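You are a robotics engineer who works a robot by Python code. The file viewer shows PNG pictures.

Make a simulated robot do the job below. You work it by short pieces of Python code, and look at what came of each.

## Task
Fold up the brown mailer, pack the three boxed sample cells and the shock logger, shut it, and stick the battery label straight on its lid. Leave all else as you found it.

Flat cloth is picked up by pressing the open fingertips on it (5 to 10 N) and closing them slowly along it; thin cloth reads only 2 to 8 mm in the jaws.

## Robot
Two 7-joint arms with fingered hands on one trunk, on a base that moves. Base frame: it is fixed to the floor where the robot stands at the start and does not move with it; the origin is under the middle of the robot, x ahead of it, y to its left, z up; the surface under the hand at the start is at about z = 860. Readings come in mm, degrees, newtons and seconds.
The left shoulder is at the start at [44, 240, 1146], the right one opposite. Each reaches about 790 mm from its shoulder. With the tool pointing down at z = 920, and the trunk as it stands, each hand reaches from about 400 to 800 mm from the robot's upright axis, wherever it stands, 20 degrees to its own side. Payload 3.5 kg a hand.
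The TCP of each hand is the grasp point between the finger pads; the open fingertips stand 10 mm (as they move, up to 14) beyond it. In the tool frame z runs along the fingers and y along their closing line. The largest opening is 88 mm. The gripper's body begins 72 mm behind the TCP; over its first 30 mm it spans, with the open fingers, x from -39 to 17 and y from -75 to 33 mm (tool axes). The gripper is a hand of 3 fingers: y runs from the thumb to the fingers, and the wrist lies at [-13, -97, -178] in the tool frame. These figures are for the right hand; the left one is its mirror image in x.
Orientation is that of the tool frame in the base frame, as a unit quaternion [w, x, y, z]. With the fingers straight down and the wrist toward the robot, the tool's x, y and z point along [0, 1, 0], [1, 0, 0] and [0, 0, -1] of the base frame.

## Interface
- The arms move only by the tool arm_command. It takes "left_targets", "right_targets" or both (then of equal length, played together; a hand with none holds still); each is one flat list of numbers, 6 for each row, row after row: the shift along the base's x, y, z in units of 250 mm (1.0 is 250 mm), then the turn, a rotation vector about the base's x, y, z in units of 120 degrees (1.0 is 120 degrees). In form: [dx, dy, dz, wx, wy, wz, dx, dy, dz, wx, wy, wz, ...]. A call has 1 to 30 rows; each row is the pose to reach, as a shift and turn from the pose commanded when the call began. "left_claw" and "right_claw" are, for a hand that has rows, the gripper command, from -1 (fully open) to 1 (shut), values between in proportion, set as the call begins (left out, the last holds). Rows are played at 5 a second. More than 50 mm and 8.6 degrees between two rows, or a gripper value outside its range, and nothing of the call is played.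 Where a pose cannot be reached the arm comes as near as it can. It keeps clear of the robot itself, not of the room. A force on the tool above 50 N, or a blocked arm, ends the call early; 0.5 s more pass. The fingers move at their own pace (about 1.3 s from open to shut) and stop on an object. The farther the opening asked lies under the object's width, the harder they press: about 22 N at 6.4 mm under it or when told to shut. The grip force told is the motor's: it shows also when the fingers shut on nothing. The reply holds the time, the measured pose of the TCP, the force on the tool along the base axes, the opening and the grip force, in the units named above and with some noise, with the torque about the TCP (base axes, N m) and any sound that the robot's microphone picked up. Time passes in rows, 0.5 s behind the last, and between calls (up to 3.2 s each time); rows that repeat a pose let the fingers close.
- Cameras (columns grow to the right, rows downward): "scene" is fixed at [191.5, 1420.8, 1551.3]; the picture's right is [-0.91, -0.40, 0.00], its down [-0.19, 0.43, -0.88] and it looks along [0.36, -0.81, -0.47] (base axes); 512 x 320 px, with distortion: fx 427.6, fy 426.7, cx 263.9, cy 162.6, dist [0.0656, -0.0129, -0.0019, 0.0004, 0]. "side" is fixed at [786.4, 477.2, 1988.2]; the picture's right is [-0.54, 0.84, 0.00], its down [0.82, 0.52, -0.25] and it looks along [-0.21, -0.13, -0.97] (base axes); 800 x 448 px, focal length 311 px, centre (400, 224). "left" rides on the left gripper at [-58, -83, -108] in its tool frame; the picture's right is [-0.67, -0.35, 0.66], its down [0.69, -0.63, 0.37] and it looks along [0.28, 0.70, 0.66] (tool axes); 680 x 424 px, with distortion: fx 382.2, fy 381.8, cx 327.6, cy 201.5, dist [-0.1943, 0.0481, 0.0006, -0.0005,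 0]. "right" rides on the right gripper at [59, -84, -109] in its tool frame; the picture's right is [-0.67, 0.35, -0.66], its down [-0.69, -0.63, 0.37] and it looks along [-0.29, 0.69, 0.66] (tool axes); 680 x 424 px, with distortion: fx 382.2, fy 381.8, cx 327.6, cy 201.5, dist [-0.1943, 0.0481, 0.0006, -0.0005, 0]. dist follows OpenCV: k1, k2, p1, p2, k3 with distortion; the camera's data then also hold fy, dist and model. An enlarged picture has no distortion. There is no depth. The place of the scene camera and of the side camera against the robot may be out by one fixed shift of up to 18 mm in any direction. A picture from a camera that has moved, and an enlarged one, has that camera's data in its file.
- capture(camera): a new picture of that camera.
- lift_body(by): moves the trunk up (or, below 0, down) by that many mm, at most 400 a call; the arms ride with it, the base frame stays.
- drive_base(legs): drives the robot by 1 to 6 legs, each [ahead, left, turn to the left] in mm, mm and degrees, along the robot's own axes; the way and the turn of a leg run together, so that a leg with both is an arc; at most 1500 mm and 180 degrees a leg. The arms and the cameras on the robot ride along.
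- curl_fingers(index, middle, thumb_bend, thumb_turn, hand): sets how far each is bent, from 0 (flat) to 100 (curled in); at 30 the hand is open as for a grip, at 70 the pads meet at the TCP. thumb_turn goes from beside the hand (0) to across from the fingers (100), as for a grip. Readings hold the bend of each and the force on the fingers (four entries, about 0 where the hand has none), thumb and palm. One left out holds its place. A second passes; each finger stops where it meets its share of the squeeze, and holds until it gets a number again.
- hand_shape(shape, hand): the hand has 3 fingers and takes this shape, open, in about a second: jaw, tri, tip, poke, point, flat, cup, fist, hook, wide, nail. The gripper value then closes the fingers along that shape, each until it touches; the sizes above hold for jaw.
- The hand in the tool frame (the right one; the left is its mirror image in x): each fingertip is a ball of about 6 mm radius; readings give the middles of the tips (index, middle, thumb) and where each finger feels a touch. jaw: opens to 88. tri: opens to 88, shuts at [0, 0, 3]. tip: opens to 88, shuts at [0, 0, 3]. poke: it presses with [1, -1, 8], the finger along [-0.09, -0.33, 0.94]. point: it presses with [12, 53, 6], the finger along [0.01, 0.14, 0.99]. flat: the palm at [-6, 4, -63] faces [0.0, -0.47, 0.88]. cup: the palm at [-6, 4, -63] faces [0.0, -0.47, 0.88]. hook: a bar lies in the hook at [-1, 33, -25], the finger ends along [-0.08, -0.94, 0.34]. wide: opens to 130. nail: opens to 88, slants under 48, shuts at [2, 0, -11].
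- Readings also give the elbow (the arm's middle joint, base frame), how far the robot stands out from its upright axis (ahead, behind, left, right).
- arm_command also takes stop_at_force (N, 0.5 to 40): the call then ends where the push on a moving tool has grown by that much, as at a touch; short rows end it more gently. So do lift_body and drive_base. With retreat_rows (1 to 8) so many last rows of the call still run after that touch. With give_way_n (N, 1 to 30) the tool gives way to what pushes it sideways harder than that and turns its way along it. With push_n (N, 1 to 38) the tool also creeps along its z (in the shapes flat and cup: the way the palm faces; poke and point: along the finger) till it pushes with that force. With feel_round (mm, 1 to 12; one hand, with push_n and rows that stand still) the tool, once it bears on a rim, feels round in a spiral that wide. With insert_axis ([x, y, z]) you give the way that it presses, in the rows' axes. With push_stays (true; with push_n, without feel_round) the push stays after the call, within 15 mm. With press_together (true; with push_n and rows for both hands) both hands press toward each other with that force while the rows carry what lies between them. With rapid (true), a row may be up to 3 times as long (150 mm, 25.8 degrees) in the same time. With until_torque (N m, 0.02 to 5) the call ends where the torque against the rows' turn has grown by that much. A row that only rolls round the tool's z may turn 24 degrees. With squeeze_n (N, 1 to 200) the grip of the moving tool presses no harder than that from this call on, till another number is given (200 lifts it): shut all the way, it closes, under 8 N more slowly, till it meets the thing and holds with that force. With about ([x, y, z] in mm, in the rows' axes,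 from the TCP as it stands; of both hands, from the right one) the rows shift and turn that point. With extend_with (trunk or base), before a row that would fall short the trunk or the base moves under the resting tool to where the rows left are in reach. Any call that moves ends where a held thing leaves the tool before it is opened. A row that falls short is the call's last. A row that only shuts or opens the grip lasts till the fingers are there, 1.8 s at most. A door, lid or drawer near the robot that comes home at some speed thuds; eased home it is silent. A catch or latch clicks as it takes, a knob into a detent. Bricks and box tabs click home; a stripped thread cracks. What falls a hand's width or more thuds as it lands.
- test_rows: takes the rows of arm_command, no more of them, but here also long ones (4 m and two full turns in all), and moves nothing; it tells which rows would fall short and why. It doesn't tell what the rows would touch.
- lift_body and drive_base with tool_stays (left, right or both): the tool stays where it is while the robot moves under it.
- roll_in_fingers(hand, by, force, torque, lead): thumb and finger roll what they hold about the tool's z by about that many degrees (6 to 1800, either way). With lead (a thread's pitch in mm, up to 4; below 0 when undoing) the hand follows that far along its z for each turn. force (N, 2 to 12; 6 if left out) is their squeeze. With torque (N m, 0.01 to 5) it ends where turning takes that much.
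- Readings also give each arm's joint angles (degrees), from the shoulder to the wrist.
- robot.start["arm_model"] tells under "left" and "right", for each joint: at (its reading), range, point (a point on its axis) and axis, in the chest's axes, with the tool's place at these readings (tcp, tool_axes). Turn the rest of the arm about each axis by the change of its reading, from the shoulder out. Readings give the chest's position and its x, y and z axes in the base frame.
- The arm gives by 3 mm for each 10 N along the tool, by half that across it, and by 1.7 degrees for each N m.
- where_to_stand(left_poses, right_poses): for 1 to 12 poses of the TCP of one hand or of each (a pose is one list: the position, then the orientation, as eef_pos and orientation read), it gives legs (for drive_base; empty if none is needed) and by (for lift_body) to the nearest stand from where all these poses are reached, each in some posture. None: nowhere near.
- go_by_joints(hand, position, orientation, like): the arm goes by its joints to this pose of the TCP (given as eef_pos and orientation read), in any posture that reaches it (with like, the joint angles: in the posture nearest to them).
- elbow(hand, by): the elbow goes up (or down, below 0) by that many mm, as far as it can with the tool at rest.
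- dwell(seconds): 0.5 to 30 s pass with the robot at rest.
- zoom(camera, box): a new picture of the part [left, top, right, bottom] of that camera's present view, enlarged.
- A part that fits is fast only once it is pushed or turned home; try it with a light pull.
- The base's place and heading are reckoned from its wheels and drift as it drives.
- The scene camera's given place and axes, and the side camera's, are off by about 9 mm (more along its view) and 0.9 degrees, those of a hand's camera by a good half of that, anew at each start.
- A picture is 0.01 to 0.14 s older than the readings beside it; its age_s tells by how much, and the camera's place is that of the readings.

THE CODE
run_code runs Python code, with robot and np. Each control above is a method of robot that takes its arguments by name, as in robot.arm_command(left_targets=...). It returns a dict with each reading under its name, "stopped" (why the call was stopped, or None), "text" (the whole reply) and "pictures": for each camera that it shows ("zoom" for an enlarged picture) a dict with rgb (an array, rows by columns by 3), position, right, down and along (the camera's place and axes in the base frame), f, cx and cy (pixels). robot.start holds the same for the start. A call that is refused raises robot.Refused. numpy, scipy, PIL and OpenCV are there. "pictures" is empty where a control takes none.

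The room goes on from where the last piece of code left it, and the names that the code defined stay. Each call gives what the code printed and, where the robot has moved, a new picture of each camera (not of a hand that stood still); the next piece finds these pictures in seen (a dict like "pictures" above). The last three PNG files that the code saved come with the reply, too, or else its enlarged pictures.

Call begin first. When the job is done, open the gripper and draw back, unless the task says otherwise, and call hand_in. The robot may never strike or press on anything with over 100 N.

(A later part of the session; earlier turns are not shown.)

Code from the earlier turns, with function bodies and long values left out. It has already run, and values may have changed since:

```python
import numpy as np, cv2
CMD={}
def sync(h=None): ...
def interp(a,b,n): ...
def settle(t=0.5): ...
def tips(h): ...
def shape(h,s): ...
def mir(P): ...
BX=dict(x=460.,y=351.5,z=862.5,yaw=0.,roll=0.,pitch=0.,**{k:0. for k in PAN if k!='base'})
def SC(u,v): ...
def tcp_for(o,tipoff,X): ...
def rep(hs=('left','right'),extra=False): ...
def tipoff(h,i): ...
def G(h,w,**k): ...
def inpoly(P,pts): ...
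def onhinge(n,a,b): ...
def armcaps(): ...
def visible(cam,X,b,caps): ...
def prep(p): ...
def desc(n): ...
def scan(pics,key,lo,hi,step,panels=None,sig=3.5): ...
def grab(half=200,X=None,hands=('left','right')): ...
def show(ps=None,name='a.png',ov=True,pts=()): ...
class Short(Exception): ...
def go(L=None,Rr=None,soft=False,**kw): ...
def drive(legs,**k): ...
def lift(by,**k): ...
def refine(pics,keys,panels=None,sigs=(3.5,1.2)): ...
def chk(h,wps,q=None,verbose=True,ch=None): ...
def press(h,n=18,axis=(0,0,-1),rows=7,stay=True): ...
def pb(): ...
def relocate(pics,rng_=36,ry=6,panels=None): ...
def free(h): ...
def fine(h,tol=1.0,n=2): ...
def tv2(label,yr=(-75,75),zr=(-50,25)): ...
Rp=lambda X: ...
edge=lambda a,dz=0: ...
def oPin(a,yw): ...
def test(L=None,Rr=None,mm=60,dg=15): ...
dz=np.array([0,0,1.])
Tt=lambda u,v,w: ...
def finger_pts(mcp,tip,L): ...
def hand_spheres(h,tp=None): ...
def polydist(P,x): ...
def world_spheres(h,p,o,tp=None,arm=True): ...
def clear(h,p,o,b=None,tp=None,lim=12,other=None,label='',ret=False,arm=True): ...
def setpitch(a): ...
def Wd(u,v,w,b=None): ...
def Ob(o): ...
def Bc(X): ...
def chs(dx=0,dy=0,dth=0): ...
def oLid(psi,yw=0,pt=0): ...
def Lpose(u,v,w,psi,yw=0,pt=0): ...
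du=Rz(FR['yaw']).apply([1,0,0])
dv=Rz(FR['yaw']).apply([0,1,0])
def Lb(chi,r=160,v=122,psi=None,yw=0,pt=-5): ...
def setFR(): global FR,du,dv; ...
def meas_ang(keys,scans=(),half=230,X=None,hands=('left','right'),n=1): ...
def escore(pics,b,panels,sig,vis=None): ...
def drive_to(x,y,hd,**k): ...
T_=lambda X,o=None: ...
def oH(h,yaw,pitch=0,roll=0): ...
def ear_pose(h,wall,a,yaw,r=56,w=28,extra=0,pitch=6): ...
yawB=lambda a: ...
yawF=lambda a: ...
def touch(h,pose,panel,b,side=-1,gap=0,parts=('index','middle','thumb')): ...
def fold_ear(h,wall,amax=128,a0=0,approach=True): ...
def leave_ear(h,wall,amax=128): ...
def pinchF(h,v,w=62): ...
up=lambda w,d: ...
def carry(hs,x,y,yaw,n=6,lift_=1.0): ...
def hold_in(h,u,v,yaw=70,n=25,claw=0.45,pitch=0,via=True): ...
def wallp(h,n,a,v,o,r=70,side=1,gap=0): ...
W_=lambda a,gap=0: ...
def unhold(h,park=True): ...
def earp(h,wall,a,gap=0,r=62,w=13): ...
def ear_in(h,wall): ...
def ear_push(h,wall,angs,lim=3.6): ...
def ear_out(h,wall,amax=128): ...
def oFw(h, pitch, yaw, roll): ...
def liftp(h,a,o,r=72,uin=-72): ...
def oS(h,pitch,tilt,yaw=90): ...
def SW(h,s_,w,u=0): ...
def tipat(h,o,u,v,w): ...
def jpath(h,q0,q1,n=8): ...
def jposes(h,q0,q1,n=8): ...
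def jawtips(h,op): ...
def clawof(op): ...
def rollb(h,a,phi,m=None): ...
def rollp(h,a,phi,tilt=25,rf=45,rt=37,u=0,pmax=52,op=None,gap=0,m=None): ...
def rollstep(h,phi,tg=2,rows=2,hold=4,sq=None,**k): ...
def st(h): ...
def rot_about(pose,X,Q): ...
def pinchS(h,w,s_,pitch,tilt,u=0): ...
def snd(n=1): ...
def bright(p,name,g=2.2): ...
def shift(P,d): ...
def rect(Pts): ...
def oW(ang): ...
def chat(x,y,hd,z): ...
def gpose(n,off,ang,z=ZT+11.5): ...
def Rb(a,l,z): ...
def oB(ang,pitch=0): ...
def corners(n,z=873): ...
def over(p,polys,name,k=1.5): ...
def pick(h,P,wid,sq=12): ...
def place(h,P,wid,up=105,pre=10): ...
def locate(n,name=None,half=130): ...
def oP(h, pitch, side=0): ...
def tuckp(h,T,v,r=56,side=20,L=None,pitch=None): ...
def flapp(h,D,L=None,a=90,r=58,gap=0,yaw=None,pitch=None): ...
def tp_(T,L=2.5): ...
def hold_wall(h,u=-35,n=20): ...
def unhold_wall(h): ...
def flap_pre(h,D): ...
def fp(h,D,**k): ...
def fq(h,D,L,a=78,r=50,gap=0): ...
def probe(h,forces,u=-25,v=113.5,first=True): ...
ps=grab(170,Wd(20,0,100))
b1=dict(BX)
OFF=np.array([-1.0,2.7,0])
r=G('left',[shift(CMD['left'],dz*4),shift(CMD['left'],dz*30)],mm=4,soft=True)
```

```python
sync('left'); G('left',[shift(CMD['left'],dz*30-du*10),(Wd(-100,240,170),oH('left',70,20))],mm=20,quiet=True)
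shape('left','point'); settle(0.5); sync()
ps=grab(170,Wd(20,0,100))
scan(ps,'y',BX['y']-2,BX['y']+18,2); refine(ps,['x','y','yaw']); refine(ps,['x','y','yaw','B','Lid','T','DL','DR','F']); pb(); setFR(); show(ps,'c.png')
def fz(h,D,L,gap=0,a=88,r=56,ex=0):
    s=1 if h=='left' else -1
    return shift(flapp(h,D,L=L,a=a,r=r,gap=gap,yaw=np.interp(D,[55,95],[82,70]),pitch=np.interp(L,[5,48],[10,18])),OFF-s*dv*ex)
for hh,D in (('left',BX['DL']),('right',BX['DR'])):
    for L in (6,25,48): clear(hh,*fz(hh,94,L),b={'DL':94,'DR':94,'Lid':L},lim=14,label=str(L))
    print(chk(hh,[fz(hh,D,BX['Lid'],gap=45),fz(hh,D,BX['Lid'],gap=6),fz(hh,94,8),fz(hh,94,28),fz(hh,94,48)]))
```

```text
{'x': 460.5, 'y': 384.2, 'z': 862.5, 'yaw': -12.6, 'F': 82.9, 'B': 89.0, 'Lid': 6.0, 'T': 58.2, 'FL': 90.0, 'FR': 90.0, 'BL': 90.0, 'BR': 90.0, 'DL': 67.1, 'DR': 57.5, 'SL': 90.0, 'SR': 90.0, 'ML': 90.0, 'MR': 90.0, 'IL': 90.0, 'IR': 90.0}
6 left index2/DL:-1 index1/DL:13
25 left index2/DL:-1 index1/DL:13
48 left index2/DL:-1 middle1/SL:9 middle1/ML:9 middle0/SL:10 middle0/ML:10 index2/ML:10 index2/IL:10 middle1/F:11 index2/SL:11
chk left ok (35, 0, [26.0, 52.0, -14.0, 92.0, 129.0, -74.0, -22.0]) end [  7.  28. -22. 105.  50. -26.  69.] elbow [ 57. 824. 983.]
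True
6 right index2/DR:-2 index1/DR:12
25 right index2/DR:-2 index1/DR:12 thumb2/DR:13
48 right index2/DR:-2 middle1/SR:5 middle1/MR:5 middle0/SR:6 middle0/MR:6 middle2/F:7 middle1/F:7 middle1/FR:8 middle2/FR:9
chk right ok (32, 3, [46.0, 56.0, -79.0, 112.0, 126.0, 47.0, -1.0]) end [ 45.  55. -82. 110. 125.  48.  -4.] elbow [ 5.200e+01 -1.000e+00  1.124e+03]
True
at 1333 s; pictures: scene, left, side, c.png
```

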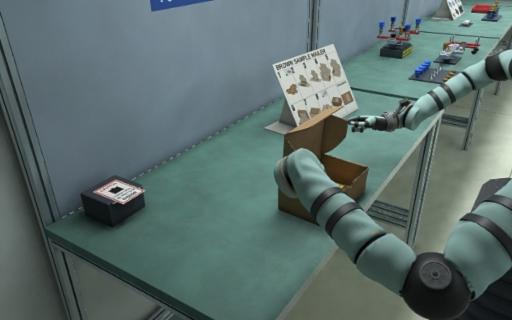

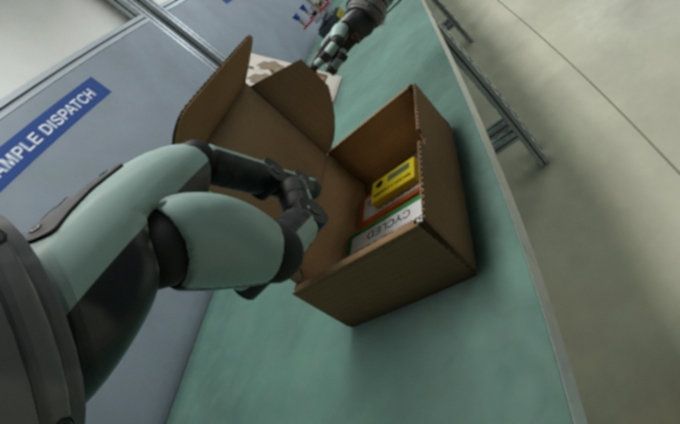

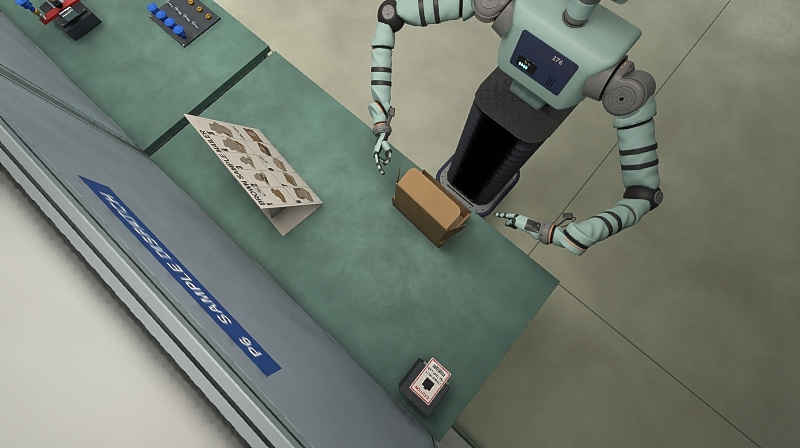

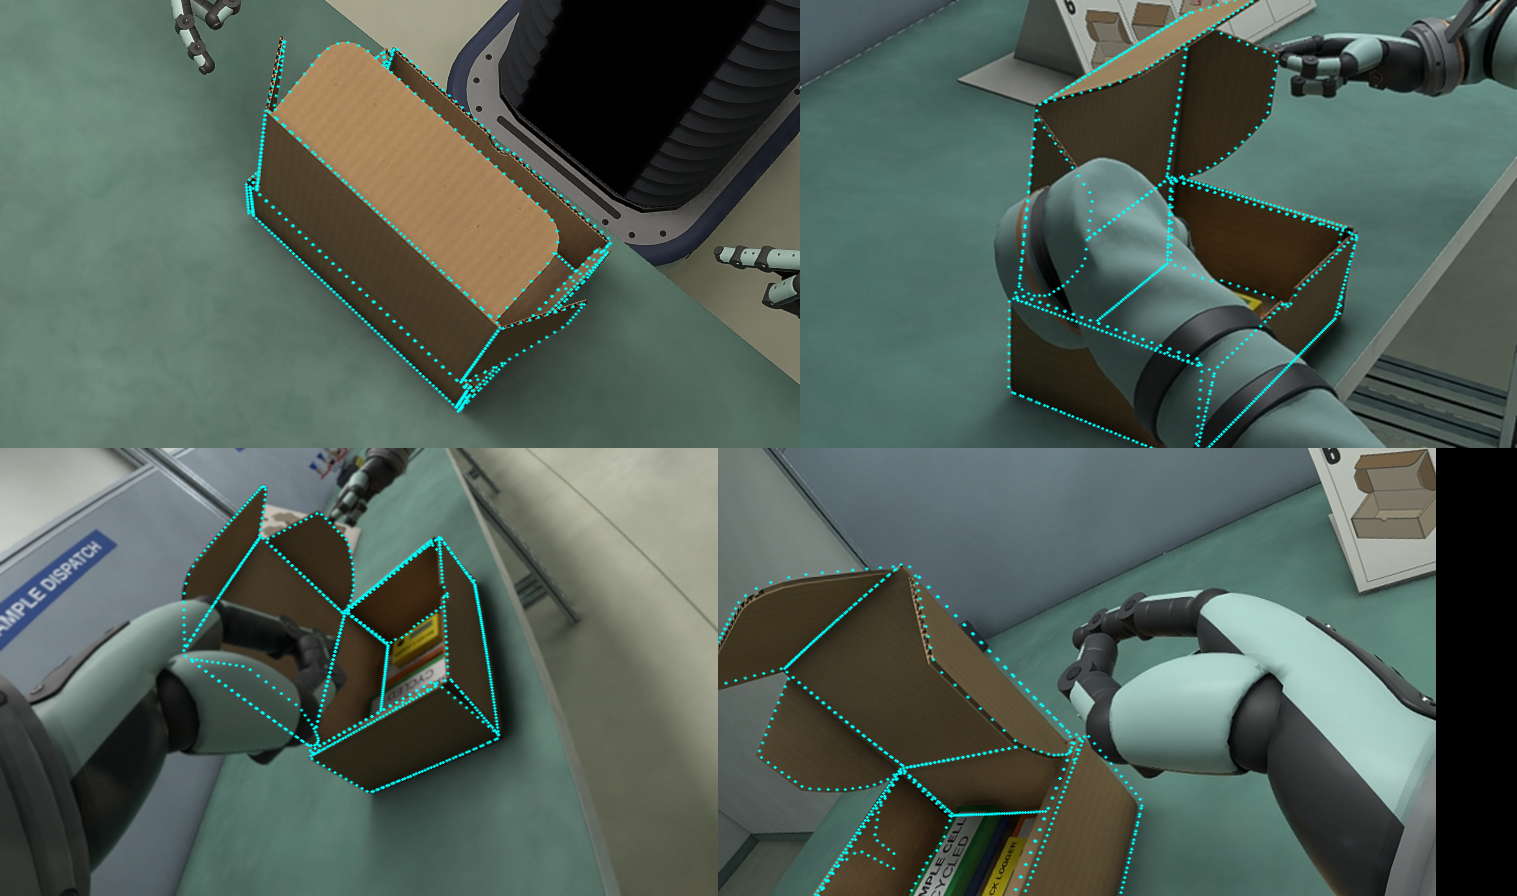

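```python
ps=grab(half=230); show(ps,'a.png'); show(ps,'b.png',ov=False); rep(extra=True)
```

```text
L [ 412.9  631.9 1032. ] z [ 0.05 -0.34 -0.94] F [-0.1, -0.1, -0.5] ff [0.0, 0.0, 0.1, 0.0, 0.1, 0.0] op 0.1 err [0. 0. 0.] 0.0 
   g 0.1 bend [29.0, 100.0, 99.0, 87.0] tips [[408.7, 584.5, 1046.4], [417.1, 655.0, 1075.8], [400.4, 612.5, 1061.4]] J [26.1, 57.6, -14.8, 98.9, 127.4, -76.9, -30.9] touch None
R [ 420.7  211.3 1008.7] z [ 0.25  0.95 -0.17] F [0.2, -0.6, -0.2] ff [0.1, 0.1, 0.0, 0.0, 0.0, 0.0] op 80.9 err [0. 0. 0.] 0.0 
   g 0.0 bend [29.0, 100.0, 99.0, 87.0] tips [[471.4, 199.4, 1021.0], [402.8, 165.9, 1009.3], [441.1, 185.2, 1027.6]] J [55.9, 64.3, -84.7, 88.2, 51.3, 31.1, 93.0] touch None
at 1333 s; pictures: a.png, b.png
```

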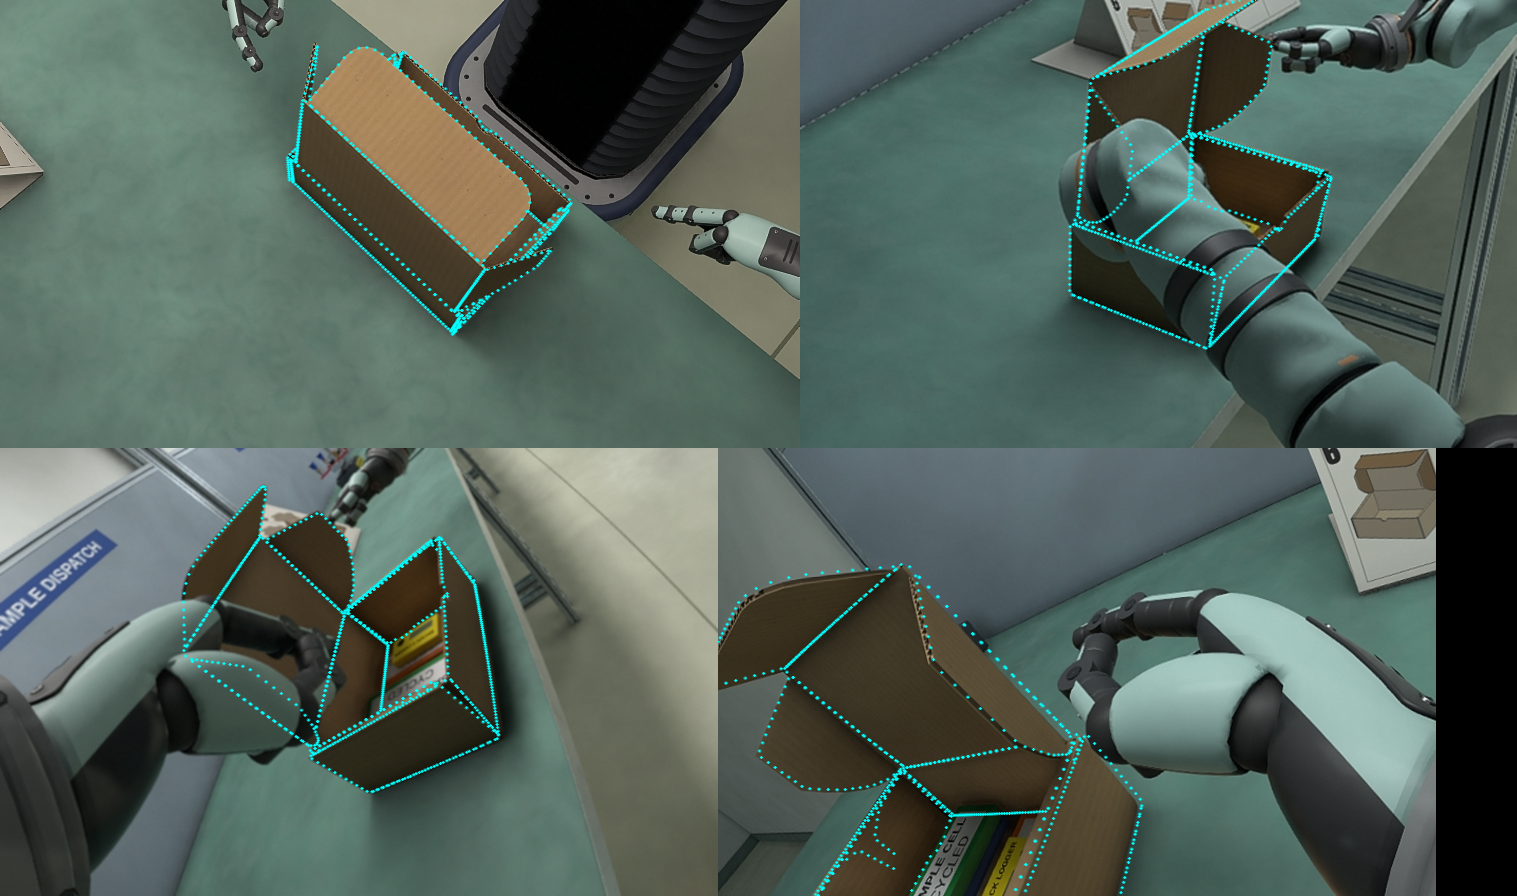

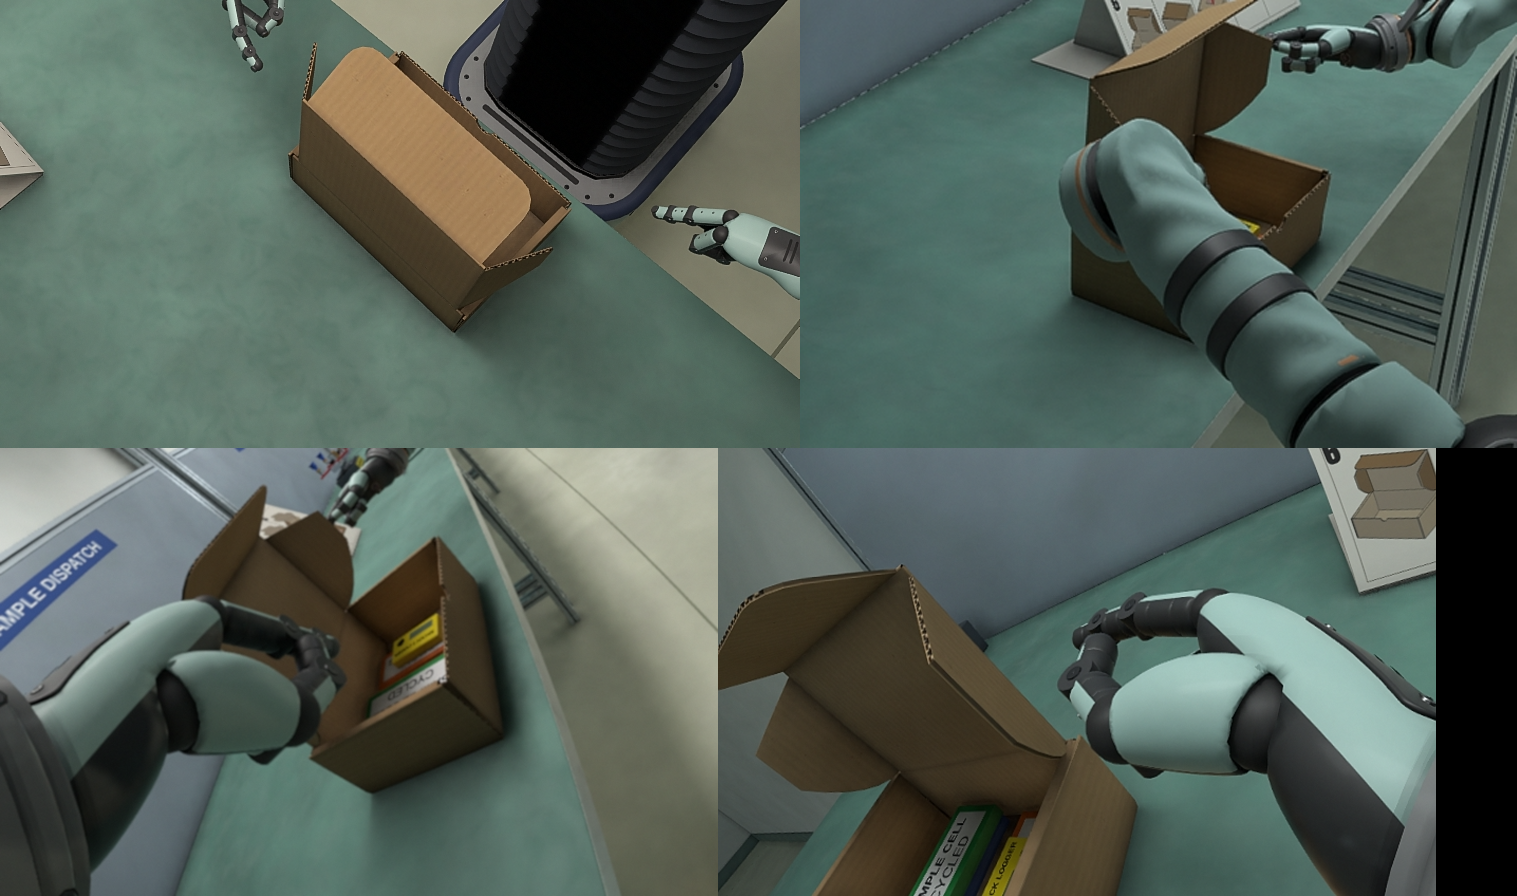

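```python
Lid=BX['Lid']
wl=[fz('left',BX['DL'],Lid,gap=45),fz('left',BX['DL'],Lid,gap=8)]
wr=[fz('right',BX['DR'],Lid,gap=20),fz('right',BX['DR'],Lid,gap=8)]
for h,w in (('left',wl),('right',wr)):
    chk(h,w); cur=CMD[h]
    for W in w:
        for p,o in interp(cur,W,4): clear(h,p,o,lim=25)
        cur=W
```

```text
chk left ok (35, 0, [26.0, 52.0, -14.0, 92.0, 129.0, -74.0, -22.0]) end [ 19.  37. -19.  95. 100. -28.  38.] elbow [ 122.  849. 1023.]
 left clear
 left clear
 left clear
 left clear
 left clear
 left index2/DL:24
 left index2/DL:15
 left index2/DL:6 index1/DL:18 thumb2/DL:19
chk right ok (44, 1, [34.0, 57.0, -53.0, 100.0, 92.0, 7.0, 49.0]) end [ 34.  57. -53. 100.  92.   7.  49.] elbow [  13.  -15. 1115.]
 right clear
 right clear
 right index2/DR:24
 right index2/DR:18 thumb2/DR:22
 right index2/DR:15 thumb2/DR:20
 right index2/DR:12 thumb2/DR:17 index1/DR:23
 right index2/DR:9 thumb2/DR:15 index1/DR:20
 right index2/DR:6 thumb2/DR:13 index1/DR:17 middle1/DR:24 middle0/DR:24
at 1333 s; pictures: none, as the robot has not moved
```

```python
go(L=wl[0],Rr=wr[0],mm=25,dg=6,quiet=True)
go(L=wl[1],Rr=wr[1],mm=10,hold=2)
ps=grab(half=200); show(ps,'a.png',pts=[tips('left')[0],tips('right')[0]])
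print(Bc(tips('left')[0]-OFF),Bc(tips('right')[0]-OFF))
```

```text
L [ 462.6  526.  1018. ] z [-0.02 -0.98 -0.18] F [-0.32, 0.08, -0.18] ff [0.1, 0.0, 0.1, 0.0, 0.0, 0.0] op 0.1 err [-0.8  1.7  1.9] 0.2 
R [ 404.9  248.9 1016.8] z [ 0.36  0.92 -0.17] F [0.47, 0.12, -0.25] ff [0.0, 0.0, 0.0, 0.1, 0.0, 0.1] op 80.9 err [-3.7 -1.3  0.1] 0.3 
[ 20.9 142.2 164.6] [  28.4 -153.   165.4]
at 1339 s; pictures: scene, right, left, side, a.png
```

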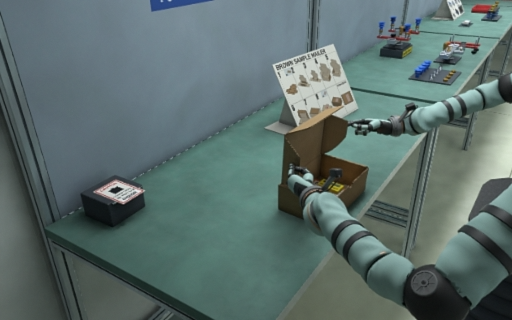

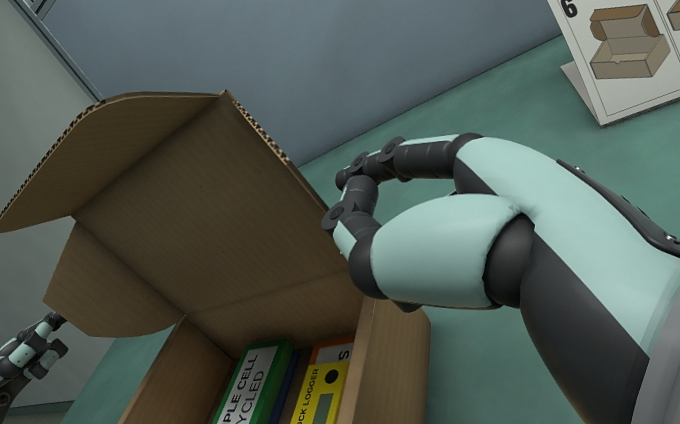

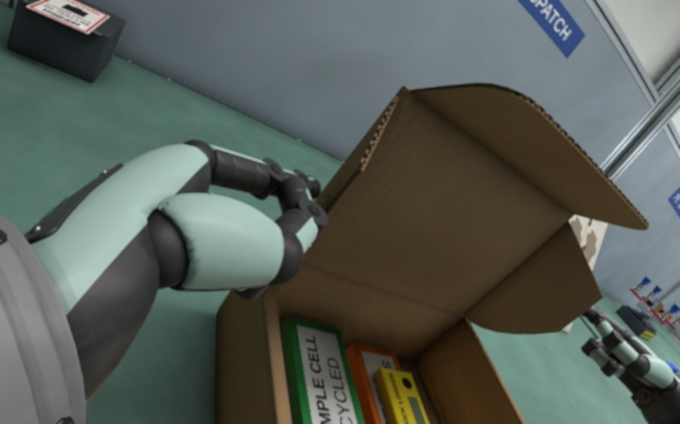

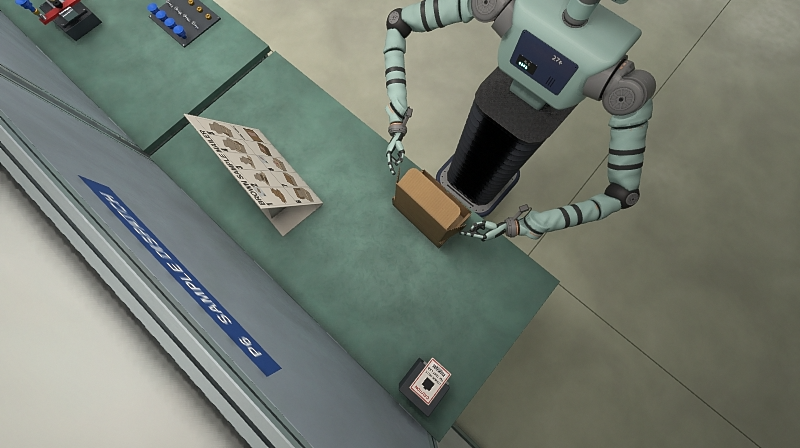

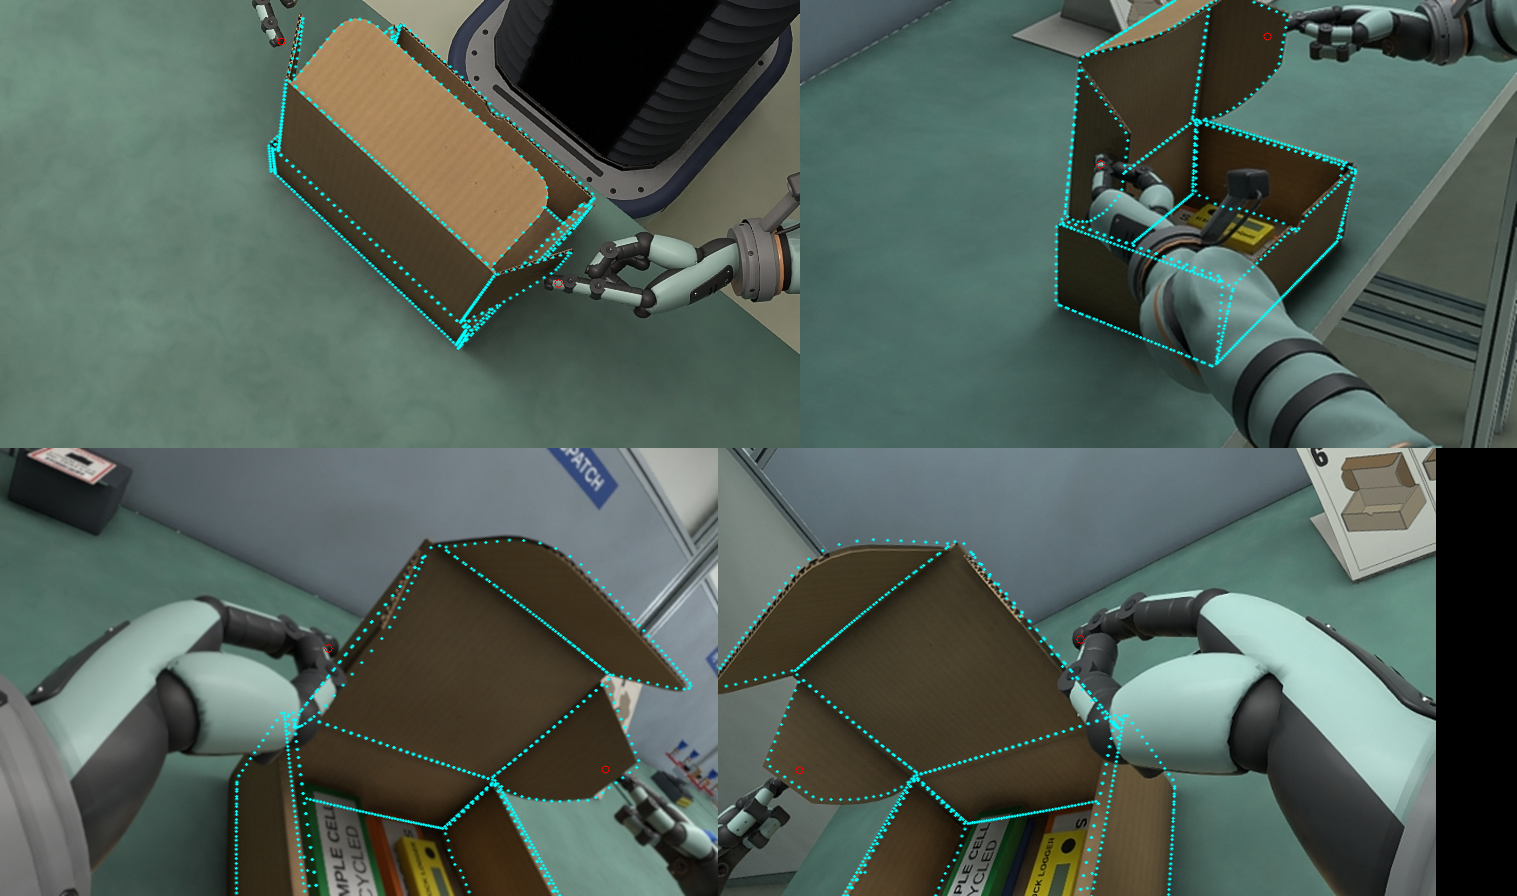

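```python
fine('left'); fine('right')
Ls=[fz('left',D,Lid) for D in np.linspace(66,92,6)]
Rs=[fz('right',D,Lid) for D in np.linspace(57,92,6)]
go(L=Ls,Rr=Rs,mm=5,dg=3,hold=3,soft=True)
BX['DL']=90;BX['DR']=90
ps=grab(half=200)
scan(ps,'DL',70,105,1);scan(ps,'DR',70,105,1); refine(ps,['Lid','DL','DR','T']); pb()
show(ps,'a.png',pts=[tips('left')[0],tips('right')[0]])
print(Bc(tips('left')[0]-OFF),Bc(tips('right')[0]-OFF))
```

```text
L [ 463.3  524.6 1016.9] z [-0.01 -0.98 -0.17] F [0.14, -0.07, -0.06] ff [0.0, 0.1, 0.0, 0.1, 0.0, 0.0] op 0.1 err [-0.1  0.3  0.8] 0.2 
R [ 409.3  251.4 1016.5] z [ 0.36  0.91 -0.18] F [0.18, 0.18, 0.09] ff [0.0, 0.0, 0.1, 0.0, 0.0, 0.1] op 80.9 err [ 0.7  1.2 -0.2] 0.5 
L [ 446.3  491.  1014.6] z [ 0.12 -0.98 -0.17] F [0.29, 0.95, -0.02] ff [0.9, 0.1, 0.0, 0.0, 0.0, 0.0] op 0.1 err [-0.2  0.9 -0.6] 0.6 
R [ 404.5  301.4 1016.6] z [ 0.52  0.84 -0.19] F [-0.13, -1.32, -0.77] ff [1.2, 0.1, 0.1, 0.0, 0.0, 0.0] op 80.9 err [0.7 2.3 1.4] 0.5 
{'x': 460.5, 'y': 384.2, 'z': 862.5, 'yaw': -12.6, 'F': 82.9, 'B': 89.0, 'Lid': 6.4, 'T': 60.0, 'FL': 90.0, 'FR': 90.0, 'BL': 90.0, 'BR': 90.0, 'DL': 97.4, 'DR': 86.5, 'SL': 90.0, 'SR': 90.0, 'ML': 90.0, 'MR': 90.0, 'IL': 90.0, 'IR': 90.0}
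[ 14.7 113.5 162.4] [  15.9 -111.4  163.1]
at 1345 s; pictures: scene, right, left, side, a.png
```

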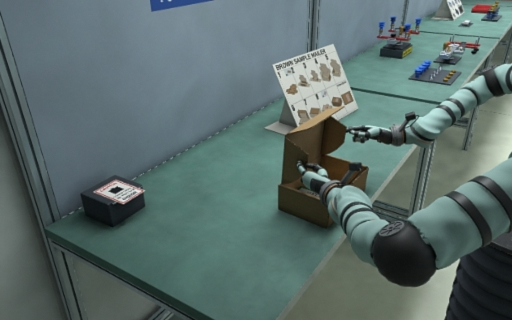

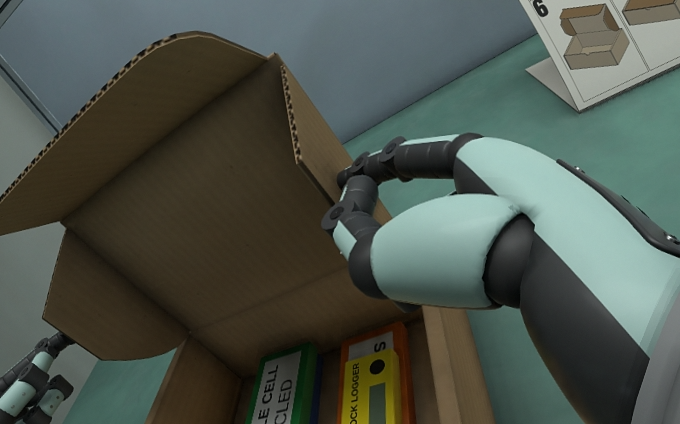

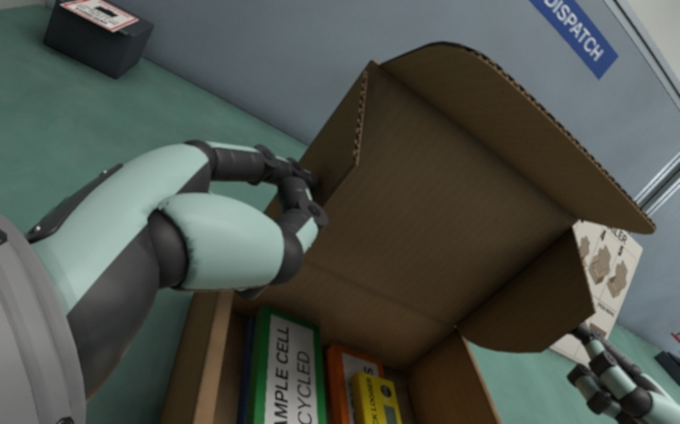

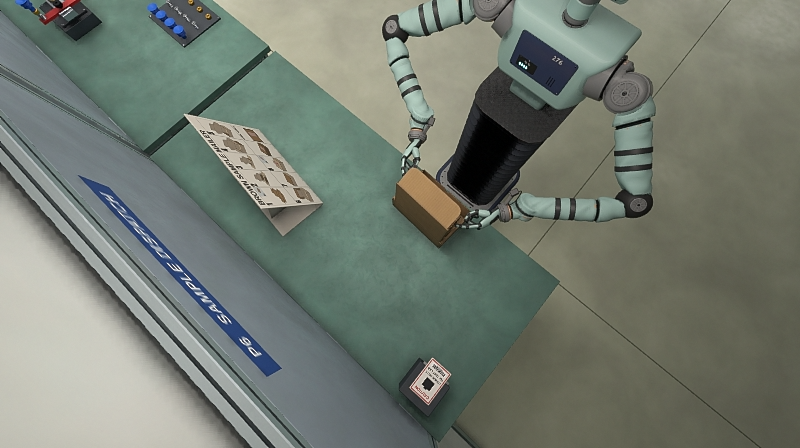

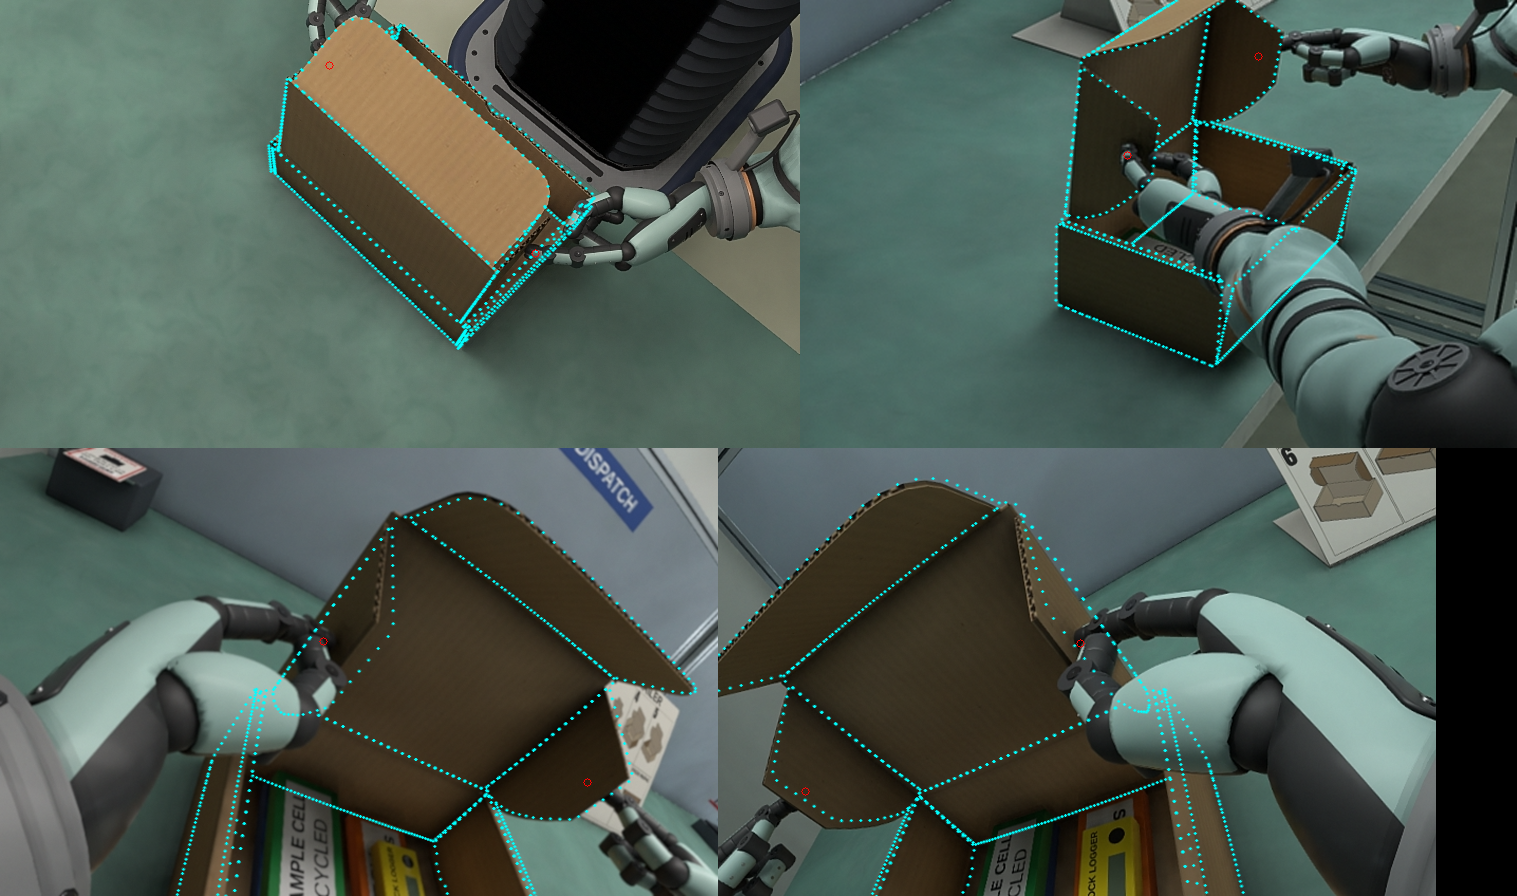

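```python
go(L=[fz('left',D,Lid) for D in (94,96)],Rr=[fz('right',D,Lid) for D in (94,96)],mm=5,dg=3,hold=3,soft=True)
BX['DL']=94;BX['DR']=95;BX['T']=59
ps=grab(half=200)
show(ps,'a.png',pts=[tips('left')[0],tips('right')[0]])
print(Bc(tips('left')[0]-OFF),Bc(tips('right')[0]-OFF))
for D in (92,96):
  for L in (6,15,25,35,48):
    for h in ('left','right'):
        clear(h,*shift(fz(h,D,L),-OFF),b=dict(Lid=L,DL=D,DR=D),lim=12,label=f'{D} {L}')
```

```text
L [ 444.8  486.8 1016.1] z [ 0.13 -0.98 -0.17] F [0.4, 1.15, -0.26] ff [1.4, 0.1, 0.1, 0.0, 0.0, 0.0] op 80.6 err [-0.7  1.3  1. ] 0.6 
R [ 407.4  304.6 1015.3] z [ 0.53  0.83 -0.18] F [0.05, -1.4, -0.3] ff [1.6, 0.1, 0.0, 0.0, 0.0, 0.1] op 0.1 err [2.6 0.9 0.2] 0.4 
[ 14.  110.2 162. ] [  17.6 -108.7  163.1]
92 6 left index2/DL:-1
92 6 right index2/DR:0
92 15 left index2/DL:0
92 15 right index2/DR:0
92 25 left index2/DL:0
92 25 right index2/DR:0
92 35 left index2/DL:0
92 35 right index2/DR:0
92 48 left index2/DL:0 middle1/SL:9 middle1/ML:9 thumb2/DL:10 middle0/SL:10 middle0/ML:10 index2/ML:10 index2/IL:10 middle2/F:11
92 48 right index2/DR:0 middle1/SR:8 middle1/MR:9 middle1/F:10 thumb2/DR:10 middle2/SR:10 middle0/SR:10 middle0/MR:10 middle2/F:11
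96 6 left index2/DL:-1
96 6 right index2/DR:0
96 15 left index2/DL:-1
96 15 right index2/DR:0
96 25 left index2/DL:0
96 25 right index2/DR:0
96 35 left index2/DL:0
96 35 right index2/DR:0
96 48 left index2/DL:0 middle1/SL:5 middle1/ML:5 middle0/SL:6 middle0/ML:6 middle1/F:7 middle2/F:8 middle2/FL:9 middle1/FL:9
96 48 right index2/DR:0 middle1/SR:5 middle1/MR:5 middle1/F:6 middle0/SR:6 middle0/MR:6 middle2/F:7 middle1/FR:8 middle2/SR:8
at 1347 s; pictures: scene, right, left, side, a.png
```

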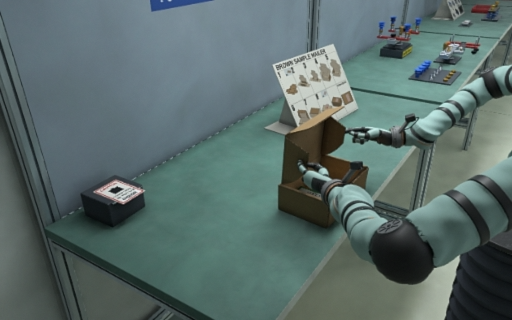

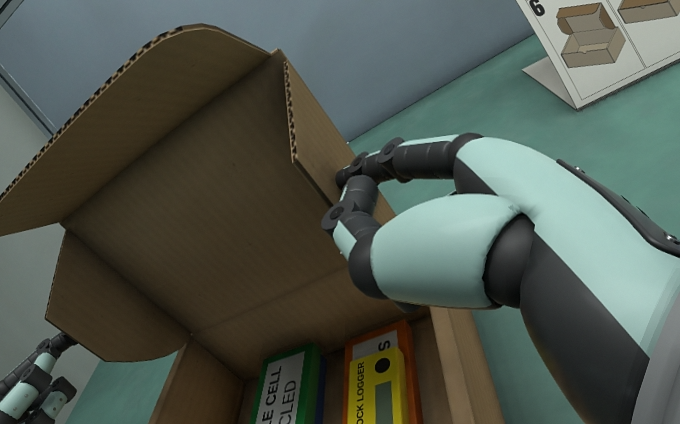

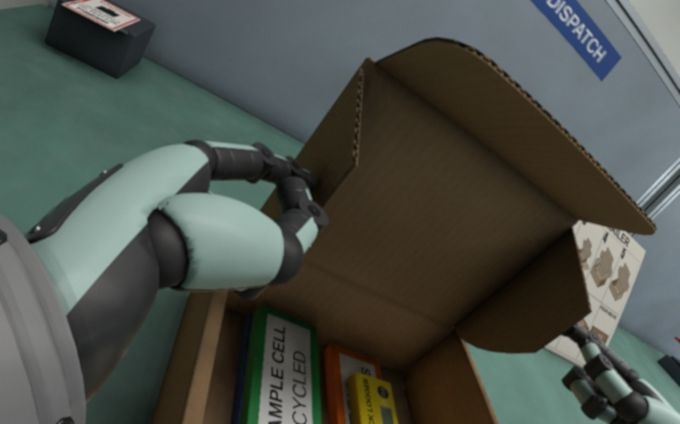

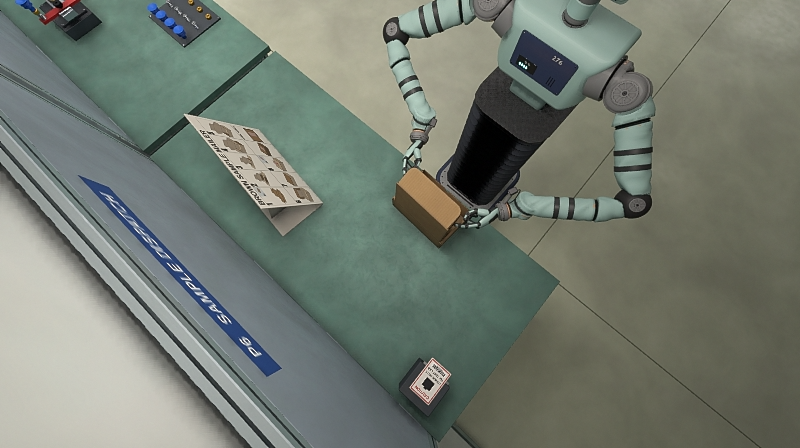

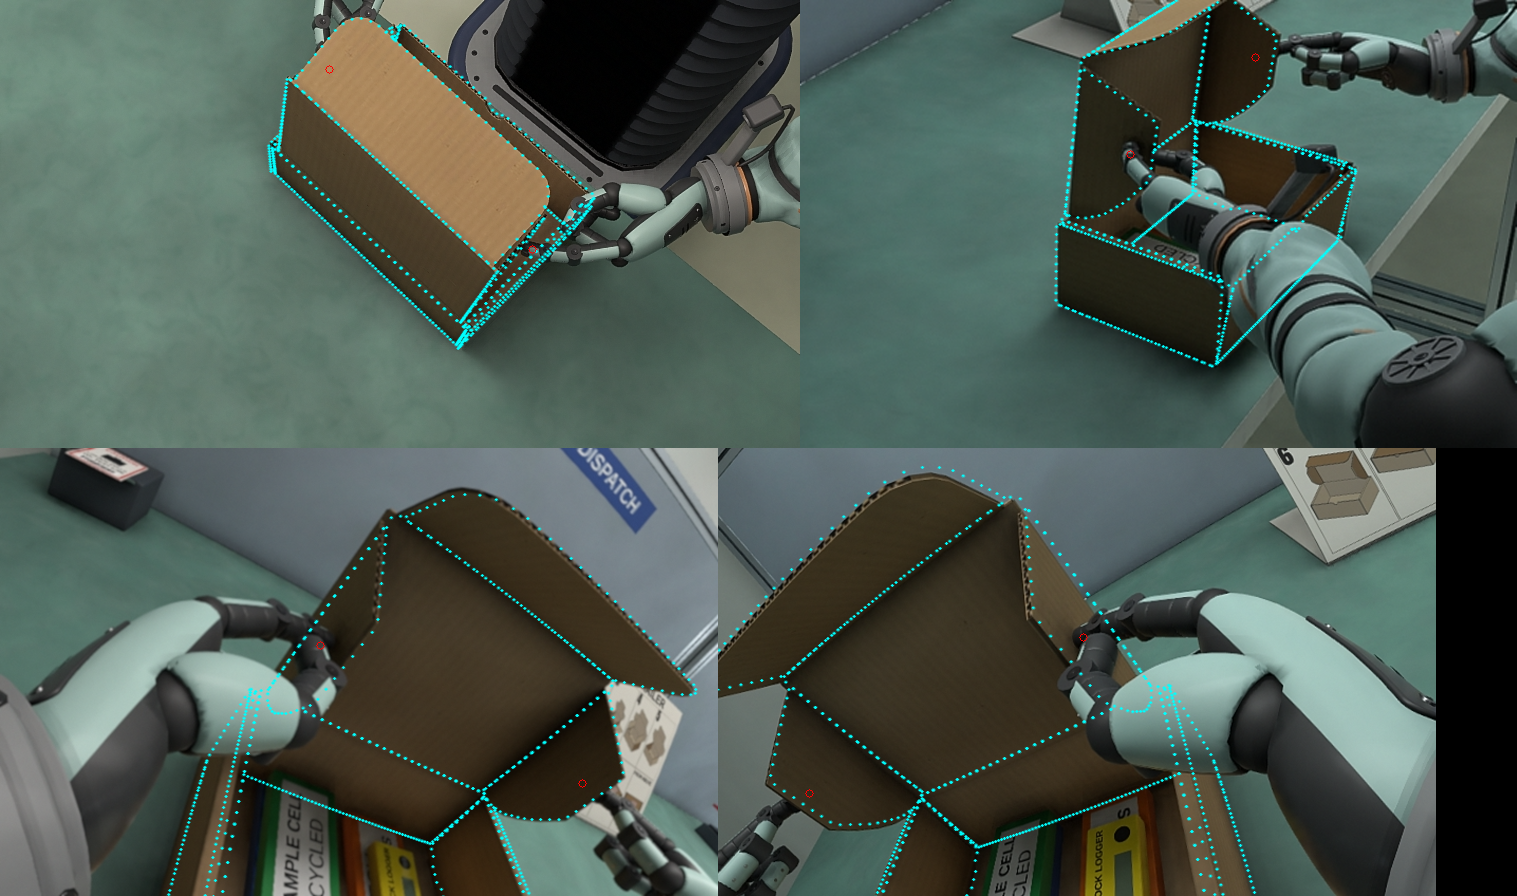

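```python
Lr=np.linspace(9,25,6)
go(L=[fz('left',97,L) for L in Lr],Rr=[fz('right',97,L) for L in Lr],mm=5,dg=3,hold=3,soft=True)
BX['Lid']=22
ps=grab(half=200); scan(ps,'Lid',0,35,1); pb()
show(ps,'a.png',pts=[tips('left')[0],tips('right')[0]])
print(Bc(tips('left')[0]-OFF),Bc(tips('right')[0]-OFF))
```

```text
L [421.  490.9 990.6] z [ 0.13 -0.97 -0.23] F [0.39, 0.75, 0.54] ff [0.6, 0.0, 0.0, 0.0, 0.0, 0.0] op 80.6 err [-1.3  0.5  0.7] 0.6 
R [383.1 311.3 989.1] z [ 0.53  0.81 -0.24] F [-0.14, -0.93, 0.77] ff [0.9, 0.0, 0.0, 0.0, 0.1, 0.0] op 0.1 err [ 1.3  2.1 -0.8] 0.4 
{'x': 460.5, 'y': 384.2, 'z': 862.5, 'yaw': -12.6, 'F': 82.9, 'B': 89.0, 'Lid': 12.0, 'T': 59.0, 'FL': 90.0, 'FR': 90.0, 'BL': 90.0, 'BR': 90.0, 'DL': 94.0, 'DR': 95.0, 'SL': 90.0, 'SR': 90.0, 'ML': 90.0, 'MR': 90.0, 'IL': 90.0, 'IR': 90.0}
[-11.1 108.3 137.2] [  -6.2 -106.3  136.6]
at 1350 s; pictures: scene, right, left, side, a.png
```

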